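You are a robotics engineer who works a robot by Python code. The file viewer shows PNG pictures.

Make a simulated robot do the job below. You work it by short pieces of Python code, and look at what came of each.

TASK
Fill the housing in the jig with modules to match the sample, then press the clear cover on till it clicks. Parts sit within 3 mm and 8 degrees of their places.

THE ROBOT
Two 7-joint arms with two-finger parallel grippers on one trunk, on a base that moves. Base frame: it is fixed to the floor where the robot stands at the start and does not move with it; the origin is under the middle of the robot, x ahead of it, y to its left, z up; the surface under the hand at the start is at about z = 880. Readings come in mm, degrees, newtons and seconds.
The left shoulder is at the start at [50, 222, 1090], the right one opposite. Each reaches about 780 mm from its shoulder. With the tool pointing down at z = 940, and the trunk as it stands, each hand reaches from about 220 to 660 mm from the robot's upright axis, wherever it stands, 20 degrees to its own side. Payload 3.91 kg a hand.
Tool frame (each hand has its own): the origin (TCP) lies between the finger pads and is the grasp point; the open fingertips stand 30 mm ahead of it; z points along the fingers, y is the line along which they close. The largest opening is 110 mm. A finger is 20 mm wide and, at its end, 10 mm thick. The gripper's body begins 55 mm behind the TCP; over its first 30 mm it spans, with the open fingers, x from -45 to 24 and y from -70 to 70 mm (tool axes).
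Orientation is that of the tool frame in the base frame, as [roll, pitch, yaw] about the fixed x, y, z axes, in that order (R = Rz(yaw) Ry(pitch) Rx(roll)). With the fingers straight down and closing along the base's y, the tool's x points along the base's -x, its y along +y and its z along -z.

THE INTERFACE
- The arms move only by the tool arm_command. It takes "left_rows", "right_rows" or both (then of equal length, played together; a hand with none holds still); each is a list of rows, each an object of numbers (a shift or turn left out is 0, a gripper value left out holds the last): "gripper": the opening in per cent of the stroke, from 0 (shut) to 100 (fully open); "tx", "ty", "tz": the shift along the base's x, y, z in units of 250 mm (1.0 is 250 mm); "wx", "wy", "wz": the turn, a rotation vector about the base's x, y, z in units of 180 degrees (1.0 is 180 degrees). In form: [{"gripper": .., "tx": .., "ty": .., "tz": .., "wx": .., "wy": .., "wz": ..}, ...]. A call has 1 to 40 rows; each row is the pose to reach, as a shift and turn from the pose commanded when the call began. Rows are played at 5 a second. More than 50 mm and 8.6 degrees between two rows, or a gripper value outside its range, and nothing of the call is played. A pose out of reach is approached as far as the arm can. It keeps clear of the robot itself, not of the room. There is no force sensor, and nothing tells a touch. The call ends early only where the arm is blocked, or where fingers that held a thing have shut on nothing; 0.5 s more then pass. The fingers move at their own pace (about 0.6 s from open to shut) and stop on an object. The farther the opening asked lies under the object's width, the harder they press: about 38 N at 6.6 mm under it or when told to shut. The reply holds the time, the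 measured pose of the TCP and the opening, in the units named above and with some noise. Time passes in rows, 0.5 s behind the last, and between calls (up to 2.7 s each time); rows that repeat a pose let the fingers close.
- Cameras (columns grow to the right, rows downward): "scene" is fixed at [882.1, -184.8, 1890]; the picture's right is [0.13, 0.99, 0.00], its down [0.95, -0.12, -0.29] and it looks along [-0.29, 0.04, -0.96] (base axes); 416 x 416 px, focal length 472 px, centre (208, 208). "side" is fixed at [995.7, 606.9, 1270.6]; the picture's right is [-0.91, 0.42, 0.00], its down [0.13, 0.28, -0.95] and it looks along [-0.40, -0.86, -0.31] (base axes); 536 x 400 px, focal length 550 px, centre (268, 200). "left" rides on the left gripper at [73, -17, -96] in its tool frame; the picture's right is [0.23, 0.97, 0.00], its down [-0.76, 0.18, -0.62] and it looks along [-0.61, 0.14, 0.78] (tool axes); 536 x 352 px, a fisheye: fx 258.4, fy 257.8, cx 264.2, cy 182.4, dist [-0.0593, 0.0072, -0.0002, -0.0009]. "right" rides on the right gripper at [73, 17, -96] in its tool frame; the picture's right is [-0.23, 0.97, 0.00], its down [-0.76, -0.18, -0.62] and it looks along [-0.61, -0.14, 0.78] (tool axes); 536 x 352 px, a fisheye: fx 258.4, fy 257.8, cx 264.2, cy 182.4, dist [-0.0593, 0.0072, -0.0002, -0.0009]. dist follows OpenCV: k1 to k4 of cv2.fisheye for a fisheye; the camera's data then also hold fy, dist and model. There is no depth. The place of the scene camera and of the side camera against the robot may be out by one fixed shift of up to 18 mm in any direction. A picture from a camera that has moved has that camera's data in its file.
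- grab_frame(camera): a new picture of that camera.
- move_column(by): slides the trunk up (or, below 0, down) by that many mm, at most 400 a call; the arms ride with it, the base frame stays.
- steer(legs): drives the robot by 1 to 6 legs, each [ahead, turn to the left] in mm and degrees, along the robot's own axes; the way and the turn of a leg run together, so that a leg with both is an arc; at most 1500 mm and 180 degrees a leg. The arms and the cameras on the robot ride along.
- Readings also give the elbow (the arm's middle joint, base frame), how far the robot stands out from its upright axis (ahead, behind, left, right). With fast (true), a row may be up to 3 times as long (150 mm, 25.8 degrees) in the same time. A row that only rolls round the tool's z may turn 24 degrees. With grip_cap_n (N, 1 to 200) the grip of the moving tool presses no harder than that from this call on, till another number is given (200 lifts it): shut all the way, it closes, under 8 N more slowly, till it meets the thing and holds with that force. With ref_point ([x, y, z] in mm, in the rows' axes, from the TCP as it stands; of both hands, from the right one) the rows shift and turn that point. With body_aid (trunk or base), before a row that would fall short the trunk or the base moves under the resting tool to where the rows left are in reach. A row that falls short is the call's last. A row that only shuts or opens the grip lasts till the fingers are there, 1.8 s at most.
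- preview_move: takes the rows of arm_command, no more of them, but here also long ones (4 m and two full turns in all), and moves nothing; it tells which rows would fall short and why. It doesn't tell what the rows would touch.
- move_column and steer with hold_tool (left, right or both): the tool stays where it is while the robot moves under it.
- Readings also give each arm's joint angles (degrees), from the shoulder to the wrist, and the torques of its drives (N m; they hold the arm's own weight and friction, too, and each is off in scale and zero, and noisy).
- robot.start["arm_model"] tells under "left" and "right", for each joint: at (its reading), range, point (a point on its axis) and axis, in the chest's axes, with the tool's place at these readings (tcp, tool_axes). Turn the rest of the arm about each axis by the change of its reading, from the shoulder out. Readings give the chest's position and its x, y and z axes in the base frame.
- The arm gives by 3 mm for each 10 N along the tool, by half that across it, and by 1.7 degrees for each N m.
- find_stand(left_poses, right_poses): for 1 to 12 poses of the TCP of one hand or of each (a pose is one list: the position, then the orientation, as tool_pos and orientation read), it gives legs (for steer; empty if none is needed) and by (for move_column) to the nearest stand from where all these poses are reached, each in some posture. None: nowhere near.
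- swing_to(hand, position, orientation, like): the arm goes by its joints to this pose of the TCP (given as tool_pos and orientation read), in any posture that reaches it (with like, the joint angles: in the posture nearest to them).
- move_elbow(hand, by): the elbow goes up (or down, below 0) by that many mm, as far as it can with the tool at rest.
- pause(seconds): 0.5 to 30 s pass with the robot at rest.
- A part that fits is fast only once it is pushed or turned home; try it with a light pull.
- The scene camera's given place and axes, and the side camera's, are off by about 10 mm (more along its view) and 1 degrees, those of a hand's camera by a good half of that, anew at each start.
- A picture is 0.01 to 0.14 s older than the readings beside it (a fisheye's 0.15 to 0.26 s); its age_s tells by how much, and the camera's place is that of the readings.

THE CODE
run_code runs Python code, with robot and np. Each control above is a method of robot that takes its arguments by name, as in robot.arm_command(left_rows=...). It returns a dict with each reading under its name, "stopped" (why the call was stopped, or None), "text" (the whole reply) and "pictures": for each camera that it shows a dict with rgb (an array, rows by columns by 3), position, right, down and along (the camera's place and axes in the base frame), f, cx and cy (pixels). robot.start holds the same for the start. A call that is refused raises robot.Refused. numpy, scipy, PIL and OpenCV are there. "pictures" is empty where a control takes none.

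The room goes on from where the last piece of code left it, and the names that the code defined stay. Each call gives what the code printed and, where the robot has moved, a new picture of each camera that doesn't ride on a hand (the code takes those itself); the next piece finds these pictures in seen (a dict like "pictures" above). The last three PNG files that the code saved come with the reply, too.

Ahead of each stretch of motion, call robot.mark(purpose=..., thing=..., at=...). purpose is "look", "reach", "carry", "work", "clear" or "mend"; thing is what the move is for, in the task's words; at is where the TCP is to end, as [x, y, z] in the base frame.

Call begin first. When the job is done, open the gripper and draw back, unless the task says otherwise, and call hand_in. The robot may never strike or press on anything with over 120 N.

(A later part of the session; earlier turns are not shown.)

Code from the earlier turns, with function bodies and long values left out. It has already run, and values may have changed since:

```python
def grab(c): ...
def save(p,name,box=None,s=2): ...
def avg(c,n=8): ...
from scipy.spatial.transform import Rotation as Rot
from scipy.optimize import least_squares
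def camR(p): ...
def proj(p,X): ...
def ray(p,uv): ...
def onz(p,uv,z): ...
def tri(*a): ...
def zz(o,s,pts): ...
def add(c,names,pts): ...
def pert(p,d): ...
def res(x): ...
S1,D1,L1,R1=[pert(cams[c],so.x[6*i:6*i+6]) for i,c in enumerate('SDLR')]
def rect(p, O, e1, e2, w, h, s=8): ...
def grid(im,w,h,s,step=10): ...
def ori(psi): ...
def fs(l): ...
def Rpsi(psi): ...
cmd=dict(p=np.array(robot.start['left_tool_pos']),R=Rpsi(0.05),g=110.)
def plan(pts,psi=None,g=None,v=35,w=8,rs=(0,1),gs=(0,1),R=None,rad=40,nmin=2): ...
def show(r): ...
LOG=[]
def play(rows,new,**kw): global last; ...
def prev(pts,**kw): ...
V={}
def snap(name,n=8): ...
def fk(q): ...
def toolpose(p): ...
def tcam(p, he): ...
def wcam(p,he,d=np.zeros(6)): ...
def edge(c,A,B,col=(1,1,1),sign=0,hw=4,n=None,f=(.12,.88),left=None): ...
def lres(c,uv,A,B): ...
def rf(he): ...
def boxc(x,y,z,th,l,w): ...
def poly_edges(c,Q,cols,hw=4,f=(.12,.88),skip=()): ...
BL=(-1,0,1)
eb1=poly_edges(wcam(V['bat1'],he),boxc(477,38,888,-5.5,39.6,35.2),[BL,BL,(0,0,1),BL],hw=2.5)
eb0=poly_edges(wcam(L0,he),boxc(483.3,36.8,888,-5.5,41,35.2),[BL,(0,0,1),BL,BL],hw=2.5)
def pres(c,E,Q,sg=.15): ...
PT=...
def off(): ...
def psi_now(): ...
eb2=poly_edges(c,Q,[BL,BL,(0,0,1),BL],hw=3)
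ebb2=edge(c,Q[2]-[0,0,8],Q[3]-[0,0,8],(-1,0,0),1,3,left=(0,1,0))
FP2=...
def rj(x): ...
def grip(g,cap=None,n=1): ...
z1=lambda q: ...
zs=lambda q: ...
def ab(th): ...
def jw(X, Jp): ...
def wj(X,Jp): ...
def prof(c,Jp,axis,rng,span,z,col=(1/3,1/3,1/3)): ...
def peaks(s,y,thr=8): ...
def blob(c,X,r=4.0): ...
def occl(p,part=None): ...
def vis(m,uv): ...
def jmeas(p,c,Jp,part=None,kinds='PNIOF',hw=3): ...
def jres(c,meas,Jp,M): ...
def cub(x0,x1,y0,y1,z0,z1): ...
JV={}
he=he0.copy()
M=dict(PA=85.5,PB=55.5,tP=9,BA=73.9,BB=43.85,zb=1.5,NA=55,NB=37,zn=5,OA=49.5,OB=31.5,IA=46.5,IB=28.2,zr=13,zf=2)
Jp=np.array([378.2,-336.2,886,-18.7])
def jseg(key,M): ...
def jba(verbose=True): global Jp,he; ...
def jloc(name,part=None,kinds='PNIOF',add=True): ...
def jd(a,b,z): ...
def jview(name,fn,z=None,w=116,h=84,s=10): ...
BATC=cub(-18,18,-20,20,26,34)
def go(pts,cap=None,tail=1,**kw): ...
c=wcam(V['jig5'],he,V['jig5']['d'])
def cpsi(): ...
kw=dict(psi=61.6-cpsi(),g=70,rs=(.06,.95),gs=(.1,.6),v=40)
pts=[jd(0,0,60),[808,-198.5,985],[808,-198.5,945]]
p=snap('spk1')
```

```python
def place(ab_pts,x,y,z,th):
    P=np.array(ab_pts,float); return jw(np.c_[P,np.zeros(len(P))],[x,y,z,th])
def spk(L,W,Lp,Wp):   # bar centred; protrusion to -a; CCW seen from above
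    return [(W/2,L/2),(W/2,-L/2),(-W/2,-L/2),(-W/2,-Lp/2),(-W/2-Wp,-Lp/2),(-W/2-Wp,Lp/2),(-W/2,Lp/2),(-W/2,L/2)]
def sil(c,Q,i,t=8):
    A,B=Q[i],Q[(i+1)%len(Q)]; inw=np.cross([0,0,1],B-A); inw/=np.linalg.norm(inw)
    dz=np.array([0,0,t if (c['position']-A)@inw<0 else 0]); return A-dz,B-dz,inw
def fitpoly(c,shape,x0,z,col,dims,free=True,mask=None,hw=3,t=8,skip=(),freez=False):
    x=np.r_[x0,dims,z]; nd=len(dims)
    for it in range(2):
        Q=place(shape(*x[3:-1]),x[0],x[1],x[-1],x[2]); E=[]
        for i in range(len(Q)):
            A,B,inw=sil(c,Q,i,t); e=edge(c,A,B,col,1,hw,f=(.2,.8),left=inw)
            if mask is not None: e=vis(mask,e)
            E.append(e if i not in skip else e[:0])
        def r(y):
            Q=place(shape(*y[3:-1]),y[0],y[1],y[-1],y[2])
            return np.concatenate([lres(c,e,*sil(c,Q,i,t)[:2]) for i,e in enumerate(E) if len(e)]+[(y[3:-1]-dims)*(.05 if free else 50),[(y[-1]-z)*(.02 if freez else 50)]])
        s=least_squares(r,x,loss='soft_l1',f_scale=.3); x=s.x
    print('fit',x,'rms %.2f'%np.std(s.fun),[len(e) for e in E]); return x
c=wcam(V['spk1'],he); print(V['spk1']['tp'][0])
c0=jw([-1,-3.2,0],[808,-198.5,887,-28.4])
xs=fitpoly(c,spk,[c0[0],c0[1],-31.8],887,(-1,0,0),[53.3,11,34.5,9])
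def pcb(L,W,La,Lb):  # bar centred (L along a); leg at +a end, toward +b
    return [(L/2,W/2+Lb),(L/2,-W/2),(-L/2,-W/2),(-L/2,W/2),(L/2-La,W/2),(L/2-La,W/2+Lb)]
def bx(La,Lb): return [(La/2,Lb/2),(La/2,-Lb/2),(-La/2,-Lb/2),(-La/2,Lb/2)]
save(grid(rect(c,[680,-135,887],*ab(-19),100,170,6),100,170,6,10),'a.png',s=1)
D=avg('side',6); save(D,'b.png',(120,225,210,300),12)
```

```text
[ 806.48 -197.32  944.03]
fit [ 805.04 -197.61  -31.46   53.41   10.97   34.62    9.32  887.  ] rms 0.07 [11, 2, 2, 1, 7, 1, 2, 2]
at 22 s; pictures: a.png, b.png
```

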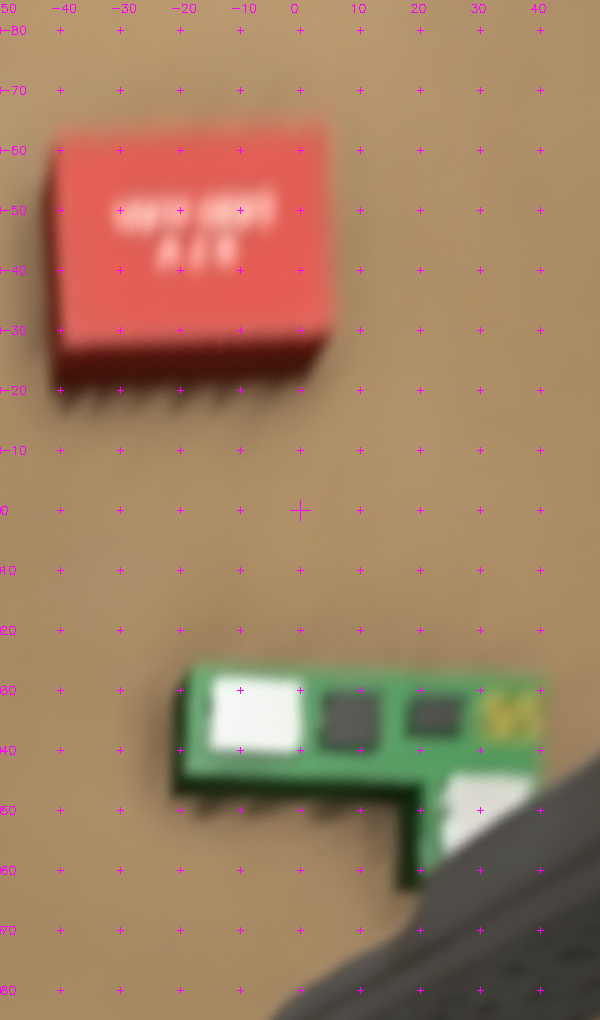

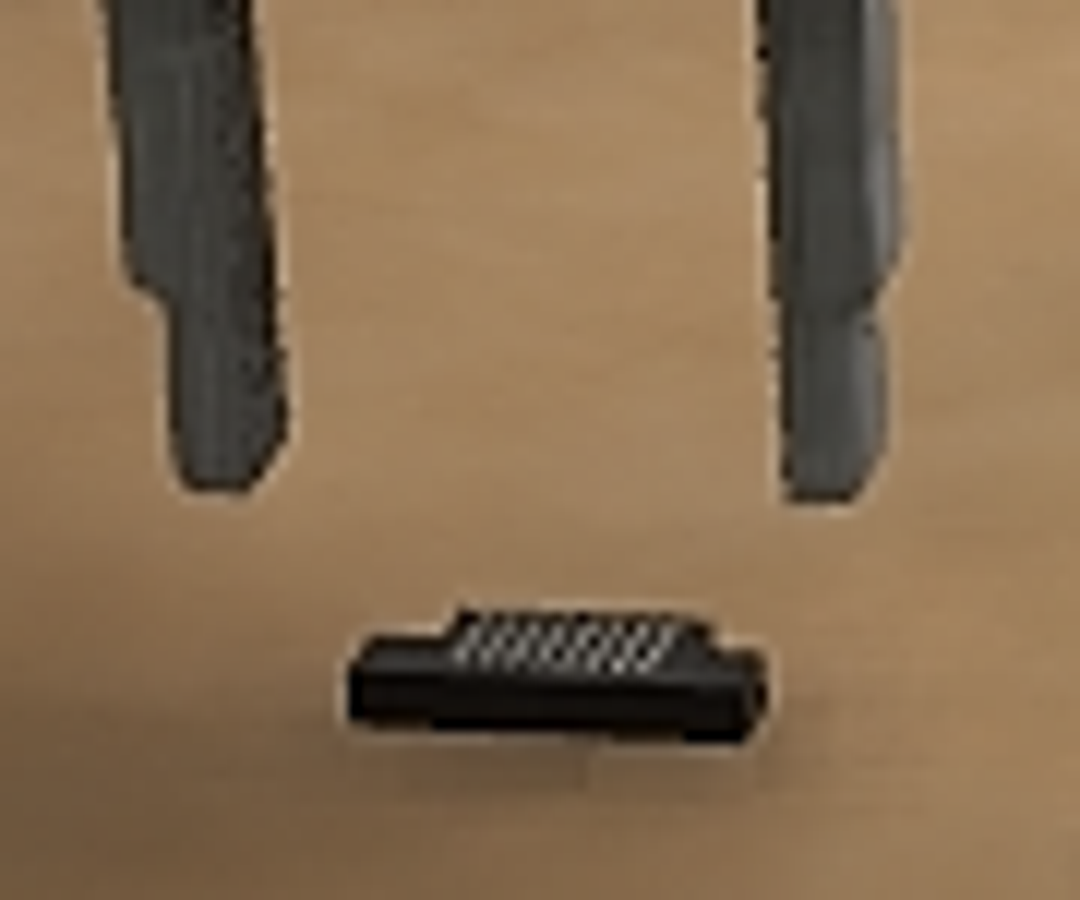

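```python
def T2W(p,X):
    t,Rt=p['tp']; d=p.get('d',np.zeros(6)); Rt=Rot.from_rotvec(np.radians(d[3:])).as_matrix()@Rt
    return t+d[:3]+np.asarray(X,float)@Rt.T
p=V['spk1']
print((proj(D1,T2W(p,[(-9.5,-39,30),(-9.5,39,30)]))-[120,225])*12)
print((proj(D1,place(spk(*xs[3:7])[:2],xs[0],xs[1],879,xs[2]))-[120,225])*12,(proj(D1,[805,-197,878])-proj(D1,[805,-197,879]))*12)
o=p['tp'][0]-cmd['p']; print(o)
tg=jw([-1,0,0],[xs[0],xs[1],913.5,xs[2]])
go([tg-o+[0,0,12],tg-o],psi=xs[2]+90-psi_now(),g=62,v=15,rs=(0,.7),gs=(0,.7))
p=snap('spk2'); c=wcam(p,he); print(p['tp'][0])
xs2=fitpoly(c,spk,xs[:3],887,(-1,0,0),xs[3:7],hw=2.5)
save(p,'a.png',(180,90,350,200),6)
D=avg('side',6); save(D,'b.png',(120,225,210,300),12)
print((proj(D1,T2W(p,[(-9.5,-35,30),(-9.5,35,30)]))-[120,225])*12)
```

```text
[[247.92 509.73]
 [831.35 520.34]]
[[373.42 730.12]
 [760.59 749.71]] [0.39 6.74]
[-1.52  1.18 -0.97]
t 23.5 stopped None pos [803.7, -200.6, 913.6] ori [-179.9, -0.2, -121.8] w 61.6 | pos-cmd [-2.34 -0.96 -0.87]
  q [110.9, 60.5, -121.4, 67.0, -75.4, 82.2, -60.3] tau [12.12, -3.88, 4.56, -0.47, 0.05, 0.0, 0.0] elbow [649.1, 42.6, 1139.7] base [141.2, -31.8, -58.4] chest [139.4, -28.1, 1090.1]
cam in tool [ 72.47 -15.36 -97.52] [ 22.63  97.41  -0.02 -76.03  17.65 -62.51 -60.88  14.16  78.06]
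[ 803.3  -199.63  913.41]
fit [ 805.26 -197.38  -31.46   51.76   11.12   34.29    9.28  887.  ] rms 0.09 [12, 1, 2, 2, 9, 0, 2, 2]
[[311.35 700.87]
 [819.31 728.41]]
at 24 s; pictures: scene, side, a.png, b.png
```

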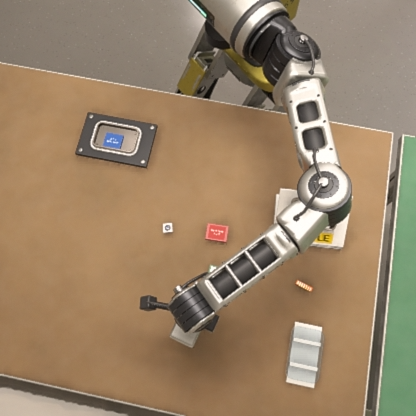

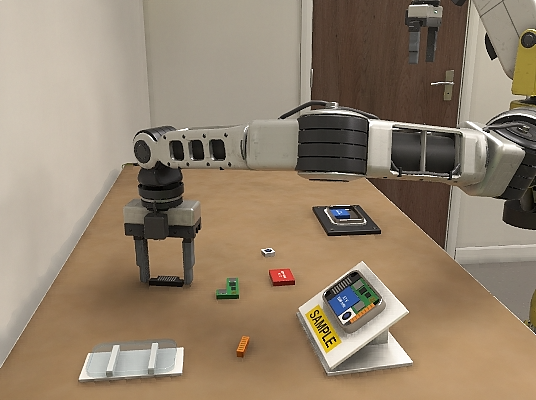

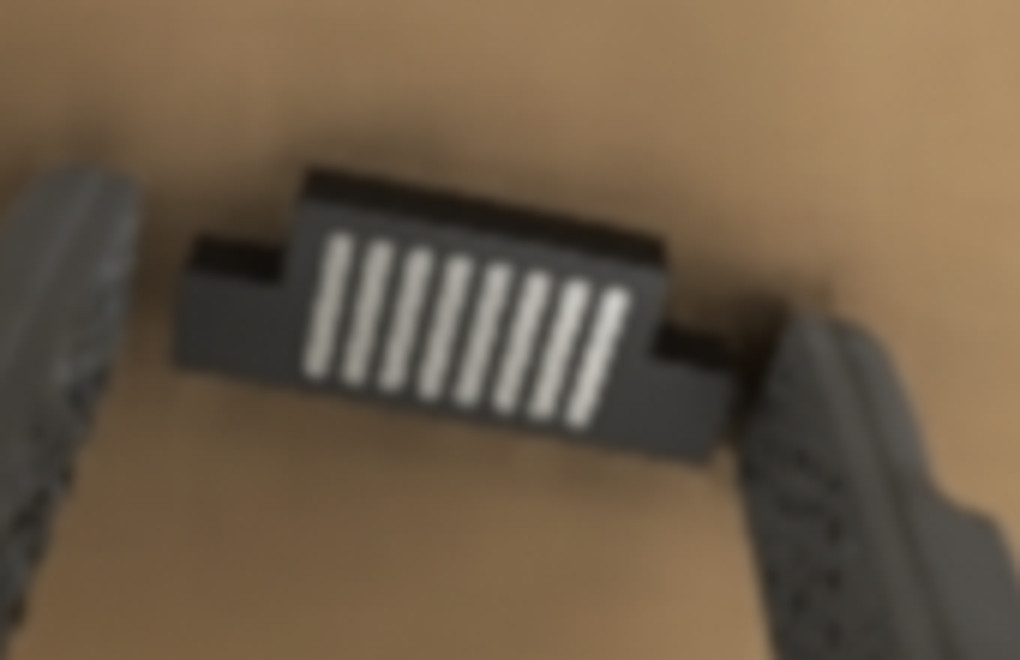

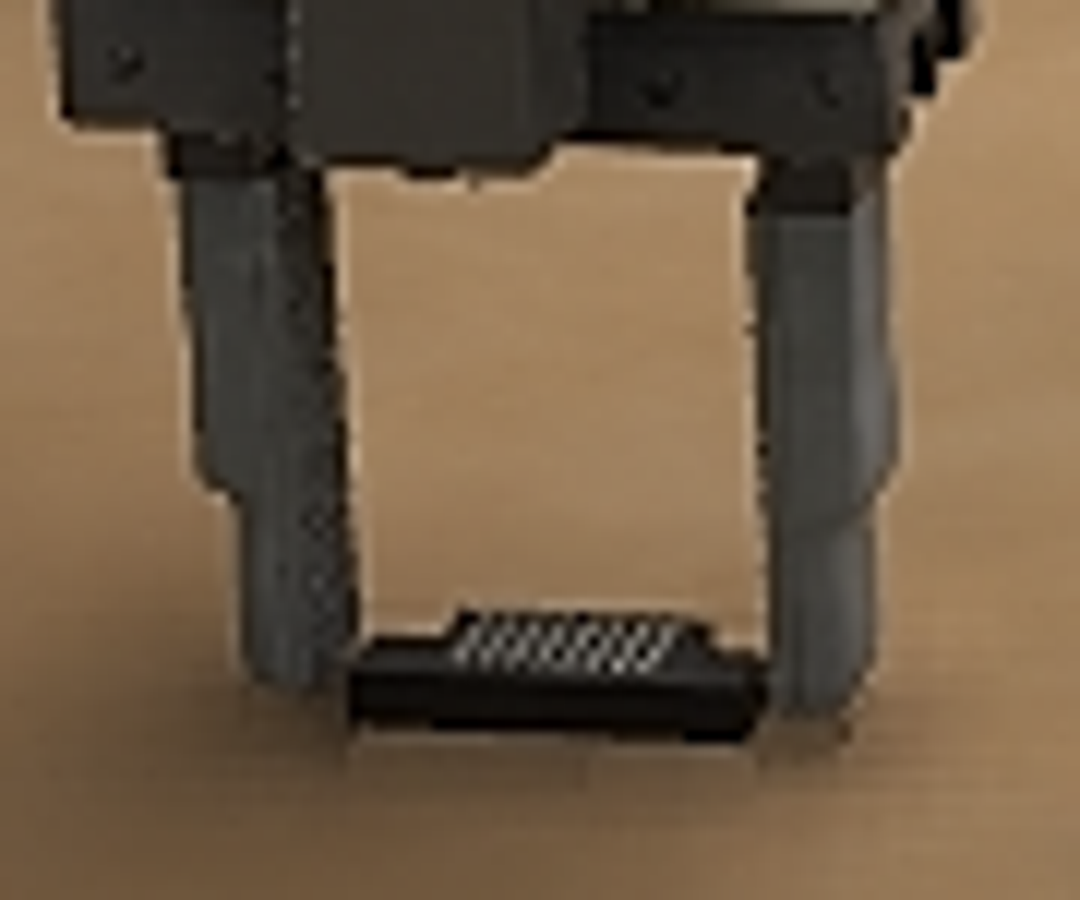

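```python
def closeon(dp,g,cap=25):
    r=dict(tx=dp[0]/250,ty=dp[1]/250,tz=dp[2]/250)
    rows=([r] if np.any(dp) else [])+[dict(r,gripper=g/1.1)]
    return play(rows,dict(p=cmd['p']+np.array(dp),g=g),grip_cap_n=cap)
closeon([0,0,-1.1],40,25)
p=snap('spk3'); c=wcam(p,he); print(p['tp'][0])
save(p,'a.png',(180,90,350,200),6)
D=avg('side',6); save(D,'b.png',(120,225,210,300),12)
def tview(p,z,fn,w=80,h=60,s=12):  # tool frame: right = +y, down = -x
    save(grid(rect(tcam(p,he),[0,0,z],[0,1,0],[-1,0,0],w,h,s),w,h,s,5),fn,s=1)
tview(p,26.5,'c.png')
```

```text
t 24.2 stopped None pos [803.7, -200.7, 913.5] ori [-179.8, -0.2, -121.8] w 54.0 | pos-cmd [-2.34 -1.06  0.13]
  q [110.9, 60.5, -121.4, 67.0, -75.4, 82.1, -60.3] tau [10.87, -3.76, 4.21, -1.04, 0.16, 0.1, -0.04] elbow [649.1, 42.6, 1139.7] base [141.2, -31.8, -58.4] chest [139.2, -28.1, 1090.1]
cam in tool [ 72.38 -15.47 -97.59] [ 22.66  97.4   -0.1  -76.06  17.63 -62.49 -60.84  14.24  78.07]
[ 803.32 -199.73  913.33]
at 24 s; pictures: scene, side, a.png, b.png, c.png
```

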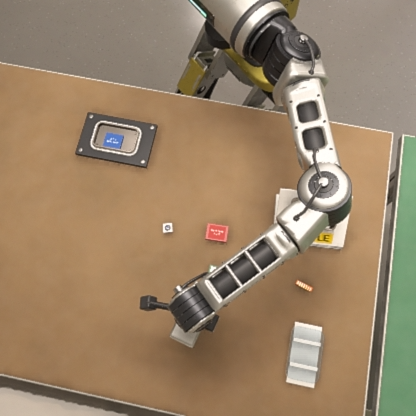

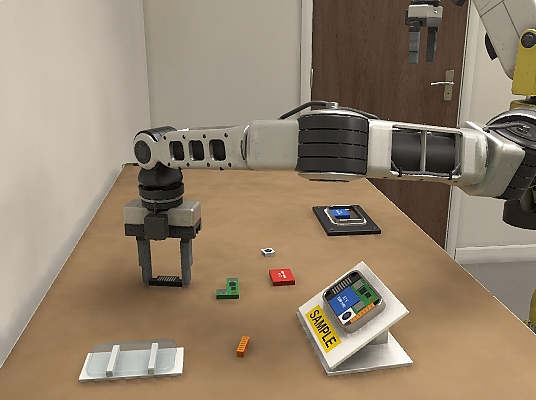

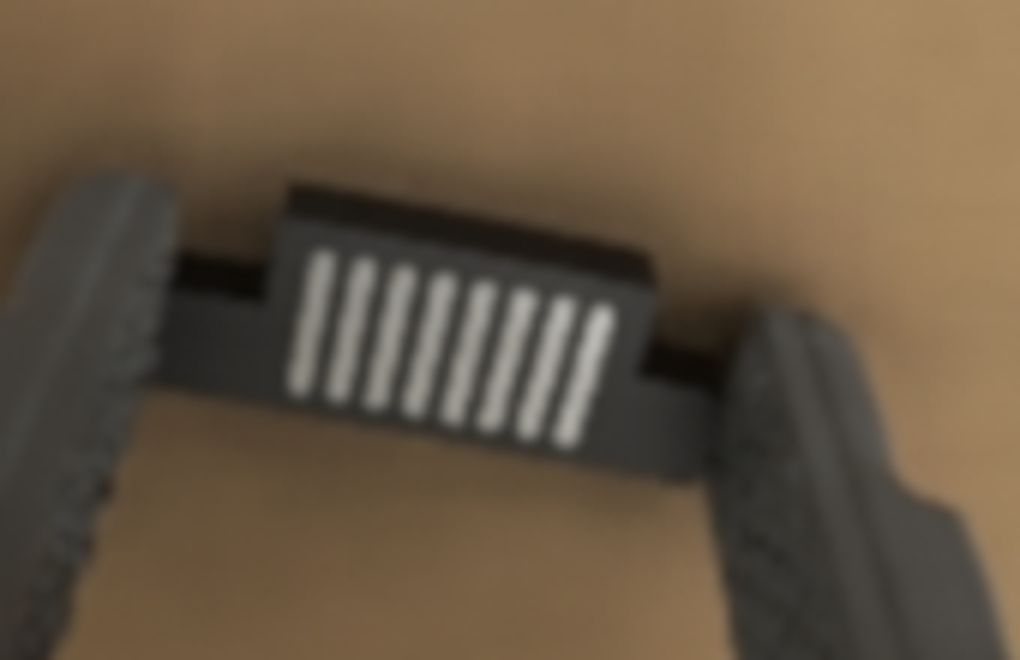

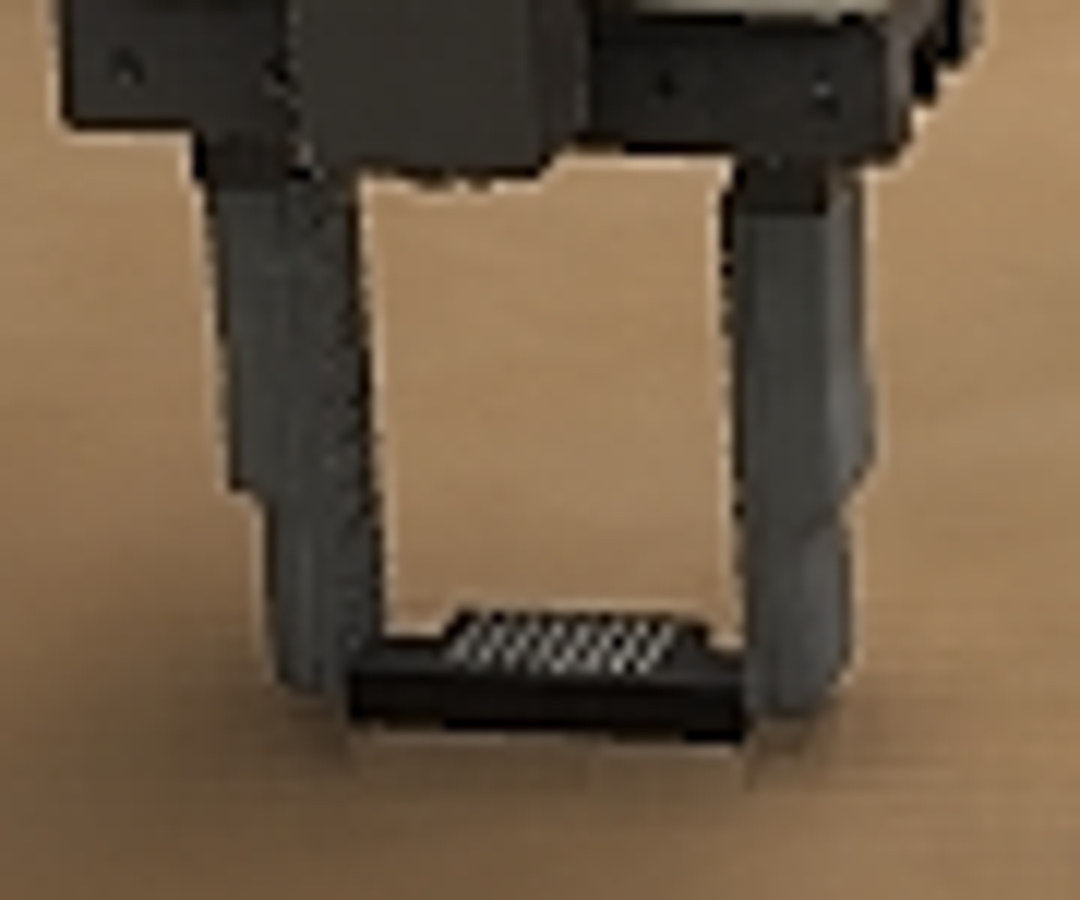

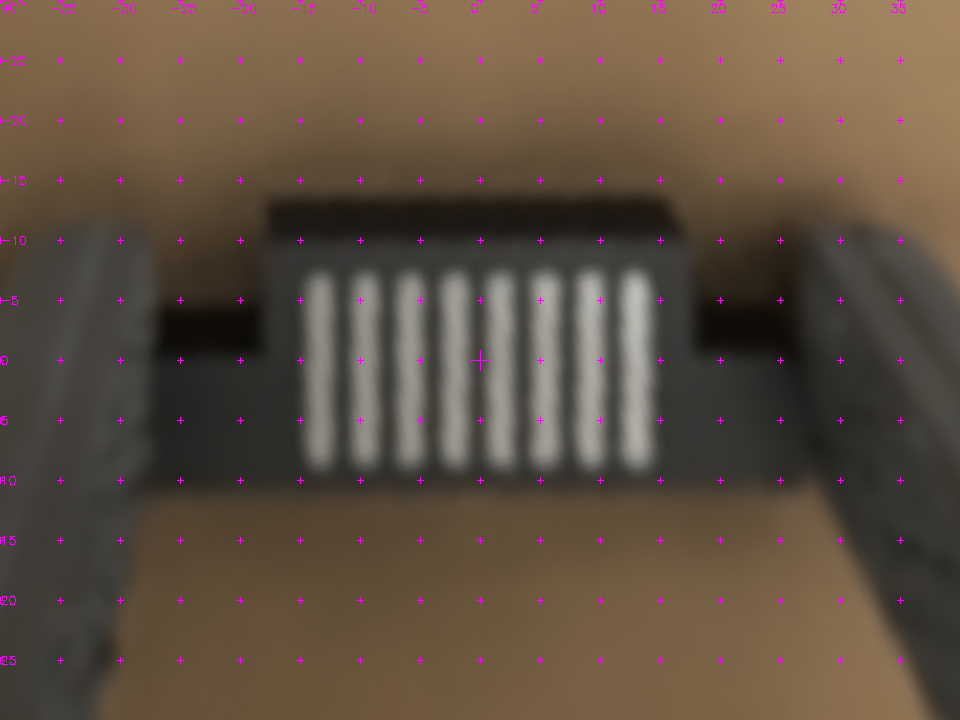

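```python
def cen(p,fn,box):
    im=p['rgb'][box[1]:box[3],box[0]:box[2]]; w=np.clip(fn(im),0,1); yy,xx=np.mgrid[box[1]:box[3],box[0]:box[2]]+.5
    return np.array([(w*xx).sum(),(w*yy).sum()])/w.sum()
redf=lambda im:(im[...,0]/(im[...,1]+8)-1.6)*3*(im[...,0]>120)
for v in ['spk1','spk2','spk3']:
    u=cen(V[v],redf,(420,80,536,220)); c=wcam(V[v],he); print(v,u,onz(c,u,887))
    s_,y_=prof(tcam(V[v],he),[0,0,0,0],'a',(-20,20),(-3,5) if v!='spk1' else (10,18),26.5); pk=peaks(s_,y_,25); print([a for a,b in pk])
print([(l[1]['t']) for l in LOG])
save(np.hstack([V['spk2']['rgb'][:,268:],V['spk3']['rgb'][:,268:]]),'a.png')
```

```text
spk1 [458.84 148.94] [ 633.52 -139.61  887.  ]
[-12.85, -11.1, -9.75, -8.2, -6.85, -5.25, -3.9, -2.3, -0.95, 0.6, 1.95, 3.55, 4.9, 6.45, 7.8, 9.6]
spk2 [480.98 161.19] [ 632.07 -138.74  887.  ]
[-13.15, -11.05, -9.45, -7.4, -5.75, -3.75, -2.1, -0.05, 1.6, 3.6, 5.25, 7.3, 8.9, 11.0, 12.6, 14.8]
spk3 [481.7  163.32] [ 630.75 -136.53  887.  ]
[-14.45, -12.25, -10.6, -8.5, -6.85, -4.75, -3.1, -0.95, 0.7, 2.75, 4.45, 6.55, 8.2, 10.3, 11.95, 14.15]
[3.4, 4.5, 5.6, 10.1, 15.3, 16.4, 17.2, 18.1, 18.7, 22.4, 23.5, 24.2]
at 24 s; pictures: a.png
```

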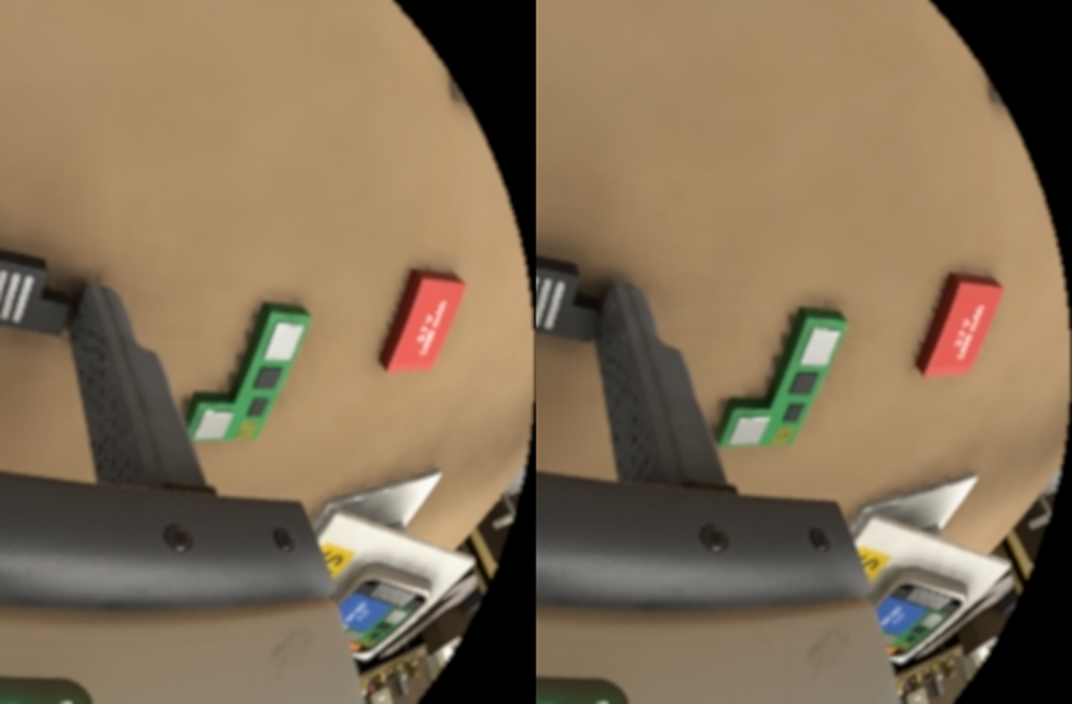

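```python
c=wcam(V['bat3'],he); t3=V['bat3']['tp'][0]
eb3=poly_edges(c,boxc(t3[0],t3[1],887,-5.8,40.3,35.4),[BL,BL,(0,0,1),BL],hw=3)
FP3=FP2+[('spk2',(10,-30.9,30),zz((180,90),6,[(142,181)])[0]),('spk2',(10,30.9,30),zz((180,90),6,[(800,308)])[0]),('spk2',(-10,30.9,30),zz((180,90),6,[(734,462)])[0])]
vs=['start','bat1','bat2','bat3']; lagz=dict(start=(0,.6),bat1=(3,2),bat2=(2.5,2),bat3=(0,.6))
def rj(x):
    h=x[:6]; d=dict(zip(vs,x[6:30].reshape(4,6))); C={v:wcam(V[v],h,d[v]) for v in d}
    Q=boxc(*x[30:36]); hwid,dw,tk=x[36:39]; Q3=boxc(x[39],x[40],x[32],x[41],x[34],x[35])
    r=[np.concatenate([(proj(tcam(V[v],h),(np.sign(X[0])*hwid,X[1]+np.sign(X[1])*dw,30))-uv)/.4 for v,X,uv in FP3]),h[:3]/4,h[3:]/.5,[(hwid-10)/.5,dw/.5]]
    for v in d: r+=[d[v][:2]/.6,[(d[v][2]-lagz[v][0])/lagz[v][1]],d[v][3:]/.08]
    r+=[pres(C['start'],eb0,Q,.3),pres(C['bat1'],eb1,Q,.3),pres(C['bat2'],eb2,Q,.3),pres(C['bat3'],eb3,Q3,.4),lres(C['bat2'],ebb2,Q[2]-[0,0,tk],Q[3]-[0,0,tk])/.4]
    r+=[[((x[39:41]-x[30:32])@[.1,1])/.2],(d['bat3'][:2]+V['bat3']['tp'][0][:2]-d['bat2'][:2]-V['bat2']['tp'][0][:2])/.3]
    for X,o in zip(x[42:51].reshape(-1,3),PT.values()):
        for v,uv in o.items(): r.append((proj(C[v],X)-uv)/.5)
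    return np.concatenate(r)
so=least_squares(rj,np.r_[he,np.zeros(24),477.2,37.6,887,-5.8,40.5,35.2,9.5,.5,8,476,38,-5.8,555.55,9.5,882,657.1,-15.9,891,581,50.2,883.5],loss='soft_l1',f_scale=2);x=so.x;sd=np.sqrt(np.diag(np.linalg.inv(so.jac.T@so.jac)))
print(so.cost,'he',x[:6],sd[:6],'\nd',x[6:30].reshape(4,6),'\nbat',x[30:42],sd[30:42]);print(so.fun[:26]*.4)
print('top in tool',V['bat3']['tp'][0][2]+x[26]-x[32])
```

```text
32.43956924277282 he [-0.76  3.83 -0.91 -0.37  0.35 -0.25] [0.71 0.59 0.69 0.19 0.2  0.14] 
d [[-0.39  0.25 -0.21  0.02  0.04  0.01]
 [ 0.48  0.36  0.56 -0.01 -0.03 -0.  ]
 [-0.   -0.21  0.48  0.05 -0.01 -0.01]
 [-0.07 -0.4   0.63 -0.02  0.02  0.  ]] 
bat [477.39  37.97 887.12  -5.84  40.48  35.33   9.5    0.91   7.75 476.17  38.15  -6.11] [0.37 0.64 1.35 0.19 0.28 0.24 0.11 0.22 0.22 0.41 0.66 0.3 ]
[-0.07  0.16  0.19 -0.13 -0.08 -0.46 -0.04 -0.57  0.1  -0.    0.28 -0.15  0.22  0.12  0.35  0.12 -0.64  0.21 -0.14  0.37 -0.33 -0.63 -0.41  0.36
  0.56  0.7 ]
top in tool 25.90184637802338
at 24 s; pictures: none, as the robot has not moved
```

```python
def go(pts,cap=None,tail=2,**kw):
    rows,new=plan(pts,**kw)
    return play(rows+[rows[-1]]*tail,new,**({} if cap is None else dict(grip_cap_n=cap)))
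T=jw([-35.2,1,0],Jp); T[2]=0
robot.mark(purpose='carry',thing='speaker module',at=[float(T[0]),float(T[1]),931])
go([jd(0,0,62),T+[0,0,980],T+[0,0,942]],psi=Jp[3]+90-cpsi(),v=40,rad=30,rs=(.1,.9))
p=snap('spk4'); SPKC=cub(-11,10,-28,28,26,35)
jloc('spk4',SPKC); jview('spk4','a.png'); save(p,'b.png',(90,0,430,230),3.5); tview(p,26.5,'c.png')
```

```text
t 28.1 stopped None pos [365.6, -371.8, 940.6] ori [-180.0, -0.1, -109.0] w 54.0 | pos-cmd [-1.22 -1.8  -1.4 ]
  q [116.4, 13.9, -113.6, 97.2, -65.5, 71.7, 23.9] tau [13.64, 1.59, 4.56, -1.26, 0.05, 0.12, -0.12] elbow [540.1, -153.8, 1212.7] base [141.2, -31.8, -58.4] chest [139.5, -27.6, 1090.6]
cam in tool [ 70.21 -16.5  -97.68] [ 22.86  97.35   0.09 -76.13  17.93 -62.31 -60.68  14.18  78.21]
spk4 cost 37.6/50 d [-1.19 -0.44 -1.22 -0.06 -0.05  0.38] TCP in jig [-36.49  -0.83  52.03] psi rel 90.24 | true-cmd [-1.29 -1.83 -2.83]
at 28 s; pictures: scene, side, a.png, b.png, c.png
```

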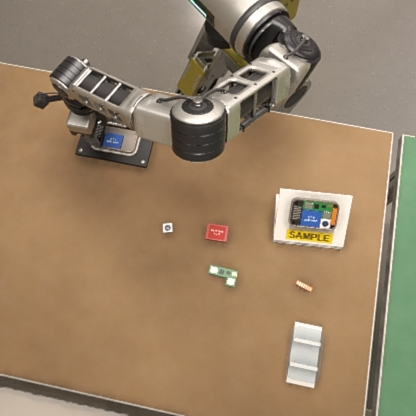

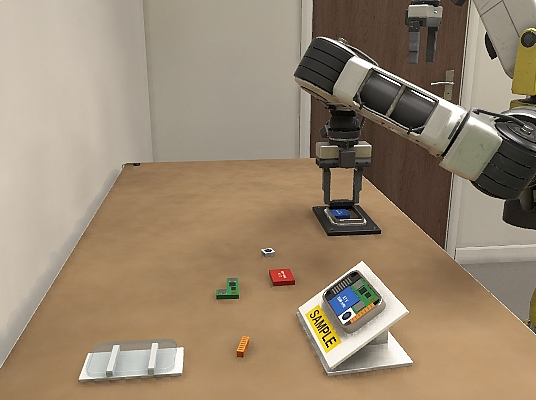

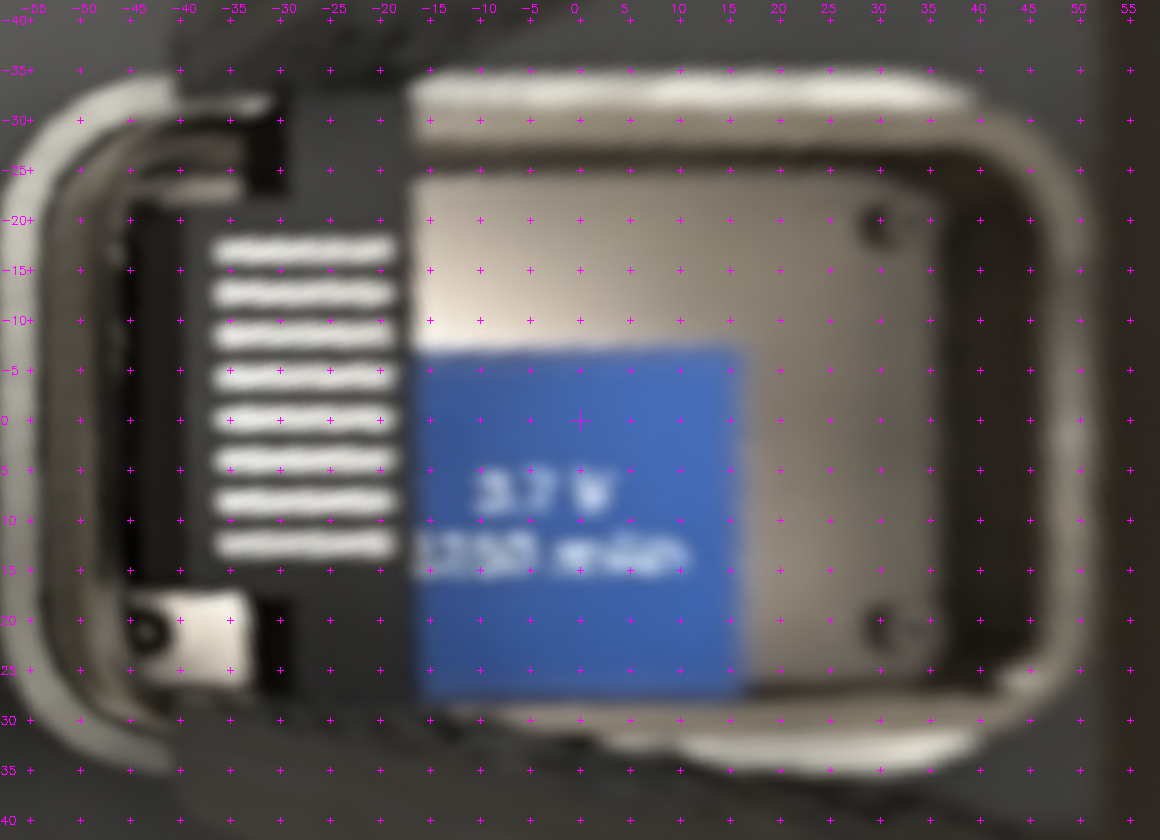

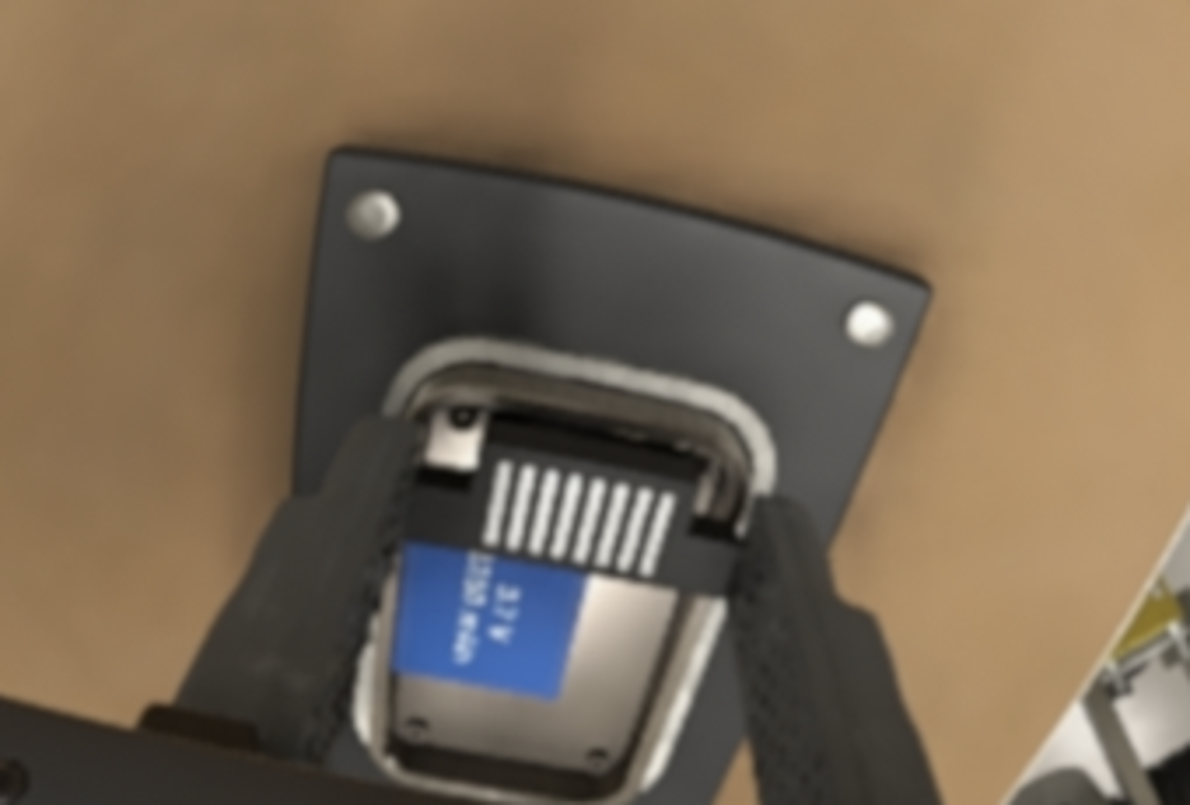

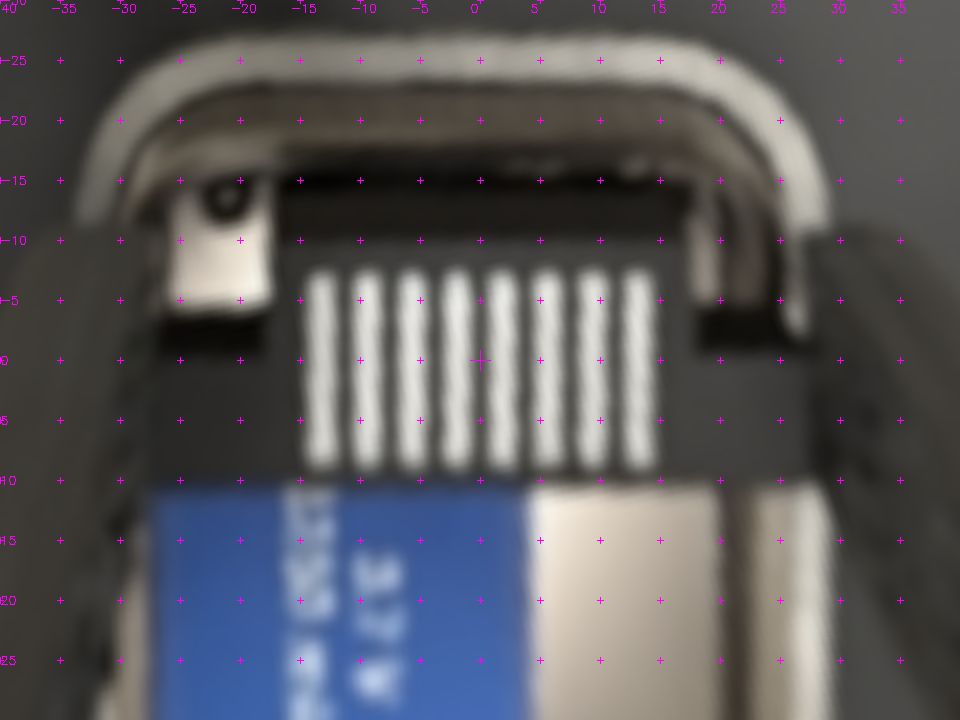

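```python
JV.pop('jig3',None)
jba()
def rimm(name,spans=((-12,0),(18,30)),aspan=(-15,15)):
    c=wcam(V[name],he,V[name]['d'])
    for sp in spans: print(' b',sp,peaks(*prof(c,Jp,'b',(-39,39),sp,M['zr']),6))
    print(' a',peaks(*prof(c,Jp,'a',(-62,56),aspan,M['zr']),4))
rimm('spk4')
def stripes(p,z=26.5):
    s_,y_=prof(tcam(p,he),[0,0,0,0],'a',(-16,16),(-6,4),z); pk=[a for a,b in peaks(s_,y_,25)]; print('stripes centre',np.mean(pk),len(pk),pk[-1]-pk[1])
stripes(V['spk4'])
for sp in [(-24,-18),(6,17)]: print(peaks(*prof(tcam(V['spk4'],he),[0,0,0,0],'b',(-16,16),sp,26.5,(0,0,1)),6))
```

```text
cost 88.21752204286737 386 he [-0.18  4.43 -1.28 -0.13  0.23 -0.2 ] [0.41 0.35 0.56 0.1  0.09 0.12] J [ 377.65 -336.44  888.5   -18.8 ] [0.53 0.49 0.87 0.14]
{'PA': (84.91, 0.27), 'PB': (54.75, 0.21), 'tP': (6.04, 0.97), 'BA': (73.85, 0.21), 'BB': (43.77, 0.14), 'zb': (0.95, 0.26), 'NA': (54.98, 0.48), 'NB': (36.46, 0.53), 'zn': (5.19, 1.36), 'OA': (50.21, 0.29), 'OB': (31.74, 0.12), 'IA': (46.66, 0.2), 'IB': (27.62, 0.15), 'zr': (11.31, 0.23), 'zf': (0.73, 0.3)}
jig1 [-1.3  -0.24 -1.   -0.05  0.14 -0.12] tcp in jig [-11.61  -1.2  135.45]
    {'Pa-1': (11, -0.0), 'Na-1': (4, 0.05), 'Pa1': (12, 0.01), 'Na1': (4, 0.02), 'Pb-1': (1, -0.0), 'Ib-1': (2, -0.28), 'Fb-1': (1, -0.28), 'Pb1': (20, 0.1), 'Ob1': (5, -0.39)} [array([ 0.56, -0.28]), array([ 0.01, -0.1 ]), array([-0.13, -0.4 ])]
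jig2 [ 0.64 -0.42  2.25 -0.04  0.02  0.03] tcp in jig [-3.15  7.56 56.9 ]
    {'Pa-1': (9, 0.03), 'Na-1': (2, 0.01), 'Ia-1': (1, 0.41), 'Fa-1': (1, -0.92), 'Pa1': (12, 0.02), 'Na1': (4, 0.07), 'Ia1': (2, -0.37), 'Fa1': (2, 0.96), 'Pb-1': (7, 0.05), 'Ob-1': (5, -0.09), 'Pb1': (20, -0.01), 'Ob1': (8, 0.04)} [array([0.24, 0.1 ]), array([ 0.29, -0.1 ]), array([ 0.1 , -0.03])]
jig4 [-0.47  0.03 -0.93  0.02  0.01 -0.07] tcp in jig [-4.2   9.25 35.74]
    {'Pa-1': (8, 0.06), 'Pa1': (12, 0.05), 'Na1': (3, -0.07), 'Ia1': (1, -0.73), 'Fa1': (1, 1.15), 'Pb-1': (6, 0.14), 'Ib-1': (5, -0.39), 'Fb-1': (4, -0.32), 'Ob-1': (6, 0.02), 'Pb1': (19, 0.0), 'Ob1': (3, 0.09)} [array([0.4, 0.1]), array([ 0.45, -0.1 ]), array([0.04, 0.22])]
jig5 [ 0.53  0.7  -0.23  0.07 -0.02 -0.12] tcp in jig [-3.37 10.54 35.89]
    {'Pa-1': (8, 0.1), 'Pa1': (12, 0.0), 'Na1': (3, 0.01), 'Ia1': (1, -0.77), 'Pb-1': (6, -0.05), 'Ib-1': (5, -0.06), 'Fb-1': (5, 0.03), 'Ob-1': (6, 0.35), 'Pb1': (19, -0.02), 'Ob1': (3, 0.65)} [array([ 0.33, -0.17]), array([0.02, 0.02])]
spk4 [-0.52 -0.25 -0.38  0.01 -0.02  0.26] tcp in jig [-36.16  -0.7   51.51]
    {'Pa-1': (12, -0.04), 'Oa-1': (2, 0.01), 'Fa1': (3, -0.32), 'Pb-1': (6, -0.01), 'Nb-1': (3, 0.0), 'Ib-1': (4, 0.37), 'Fb-1': (4, 0.57), 'Pb1': (6, -0.03)} [array([-0.73,  0.05]), array([-0.09,  0.19])]
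 b (-12, 0) [(-34.35, 64), (-31.25, -31), (-27.5, -36), (-24.25, 41), (-9.5, 6), (-6.85, -54), (5.1, 20), (9.55, -19), (11.65, 29), (15.85, -29), (27.15, -8), (28.75, 18), (30.85, -25)]
 b (18, 30) [(-34.45, 63), (-31.0, -45), (-27.15, -37), (-24.55, 27), (26.2, -22), (28.45, 27), (31.8, 29), (35.5, -63)]
 a [(-58.0, 46), (-54.25, -50), (-52.45, 5), (-48.3, -21), (-45.6, -13), (-43.7, 9), (-39.25, 18), (-36.1, 43), (-18.65, -38), (-16.25, 33), (-9.95, 6), (-0.45, 5), (36.1, -18), (47.1, 23), (51.65, -21)]
stripes centre 0.031249999999999556 16 26.45
[(-11.0, -35), (0.35, -16), (4.45, 93), (7.15, -7), (11.35, -63), (14.0, -10), (15.5, 27)]
[(-10.75, -63), (-8.7, 36), (7.15, -40), (10.0, -19), (13.85, -8), (15.4, 23)]
at 28 s; pictures: none, as the robot has not moved
```

```python
go([jd(1.0,1.15,-4)],psi=-.15,v=3)
p=snap('spk5'); jloc('spk5',SPKC); jview('spk5','a.png'); rimm('spk5')
```

```text
t 29.0 stopped None pos [366.8, -369.3, 937.8] ori [-179.9, -0.2, -109.0] w 54.0 | pos-cmd [-1.43  0.12 -0.2 ]
  q [116.1, 14.0, -113.9, 97.6, -66.0, 71.3, 24.1] tau [13.02, 1.28, 4.29, -1.52, 0.02, 0.09, -0.11] elbow [543.3, -155.9, 1212.0] base [141.2, -31.8, -58.4] chest [139.4, -27.6, 1090.6]
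cam in tool [ 73.38 -16.86 -95.92] [ 22.97  97.33   0.12 -75.95  18.   -62.51 -60.86  14.27  78.05]
spk5 cost 15.8/55 d [-0.41 -0.3  -0.5   0.01 -0.04  0.25] TCP in jig [-34.89  -0.13  47.81] psi rel 90.13 | true-cmd [-0.62 -1.84 -1.69]
 b (-12, 0) [(-34.4, 64), (-31.4, -32), (-27.55, -36), (-24.25, 41), (-9.45, 6), (-6.95, -49), (5.0, 24), (6.7, -8), (9.5, -18), (11.75, 28), (15.75, -30), (27.2, -9), (28.8, 25), (31.2, -27)]
 b (18, 30) [(-34.4, 66), (-31.05, -48), (-27.3, -32), (-24.4, 22), (26.1, -24), (28.3, 29), (31.9, 31), (35.55, -65)]
 a [(-58.0, 53), (-54.2, -57), (-52.4, 4), (-50.05, 5), (-48.25, -24), (-45.7, -15), (-44.0, 8), (-39.9, 20), (-36.8, 46), (-19.75, -40), (-17.3, 31), (-10.1, 6), (10.1, -4), (35.9, -18), (46.4, 11), (49.9, -10)]
at 29 s; pictures: scene, side, a.png
```

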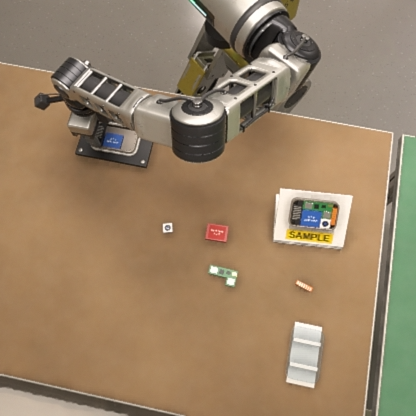

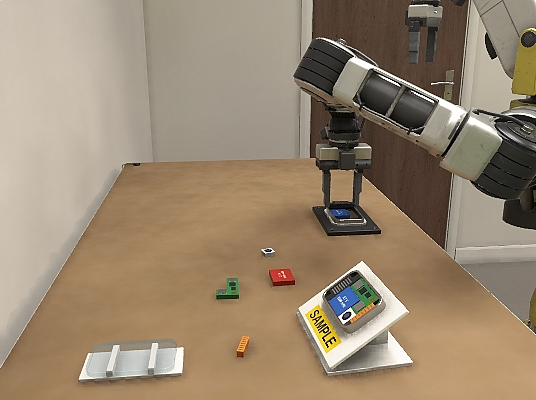

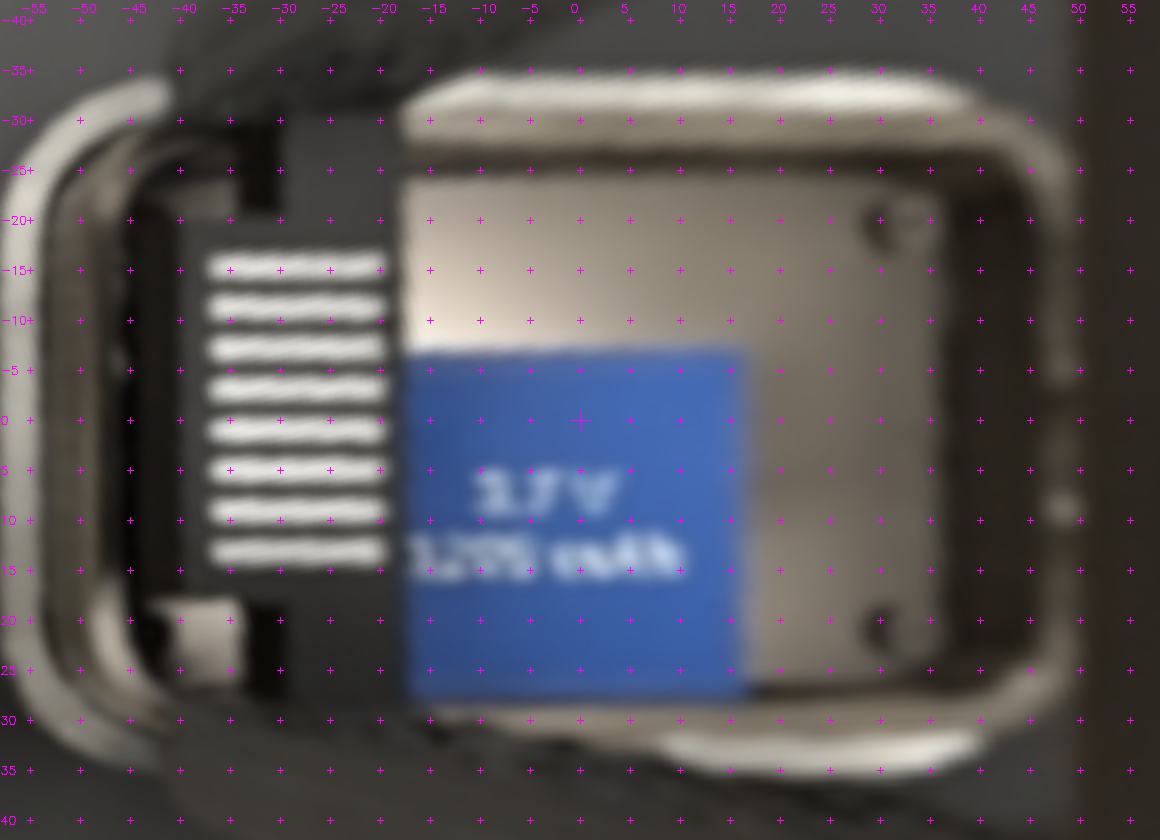

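```python
go([jd(-.2,.6,-1),jd(-.2,.6,-5.6)],v=1.5,rad=.3)
p=snap('spk6'); jloc('spk6',SPKC); jview('spk6','a.png'); rimm('spk6'); stripes(p); tview(p,26.5,'b.png')
```

```text
t 30.9 stopped None pos [367.2, -370.6, 932.4] ori [-180.0, -0.2, -109.0] w 54.0 | pos-cmd [-1.53 -0.8   0.  ]
  q [115.5, 13.9, -114.3, 97.7, -66.5, 70.7, 24.3] tau [12.66, 0.61, 4.36, -1.16, 0.06, 0.0, -0.03] elbow [544.0, -155.8, 1210.6] base [141.2, -31.8, -58.4] chest [139.4, -27.6, 1090.6]
cam in tool [ 71.97 -15.89 -96.15] [ 23.08  97.3    0.13 -75.95  18.1  -62.48 -60.81  14.32  78.08]
spk6 cost 15.2/47 d [-0.25 -0.06 -0.78  0.11 -0.13  0.17] TCP in jig [-35.03   0.23  42.23] psi rel 90.09 | true-cmd [-0.57 -2.08 -1.67]
 b (-12, 0) [(-34.3, 69), (-31.2, -41), (-27.3, -40), (-24.2, 39), (-6.85, -39), (5.0, 23), (9.7, -22), (11.8, 29), (15.95, -31), (27.3, -9), (28.95, 27), (31.3, -30)]
 b (18, 30) [(-34.35, 69), (-31.1, -51), (-27.25, -31), (-24.1, 20), (26.25, -23), (28.35, 30), (31.75, 37), (35.7, -66)]
 a [(-58.05, 53), (-54.25, -54), (-45.95, -24), (-42.85, 24), (-39.8, 47), (-23.4, -41), (-21.15, 27), (-16.45, 5), (-9.85, 5), (36.0, -16), (41.35, 4)]
stripes centre 0.028124999999999734 16 26.45
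at 31 s; pictures: scene, side, a.png, b.png
```

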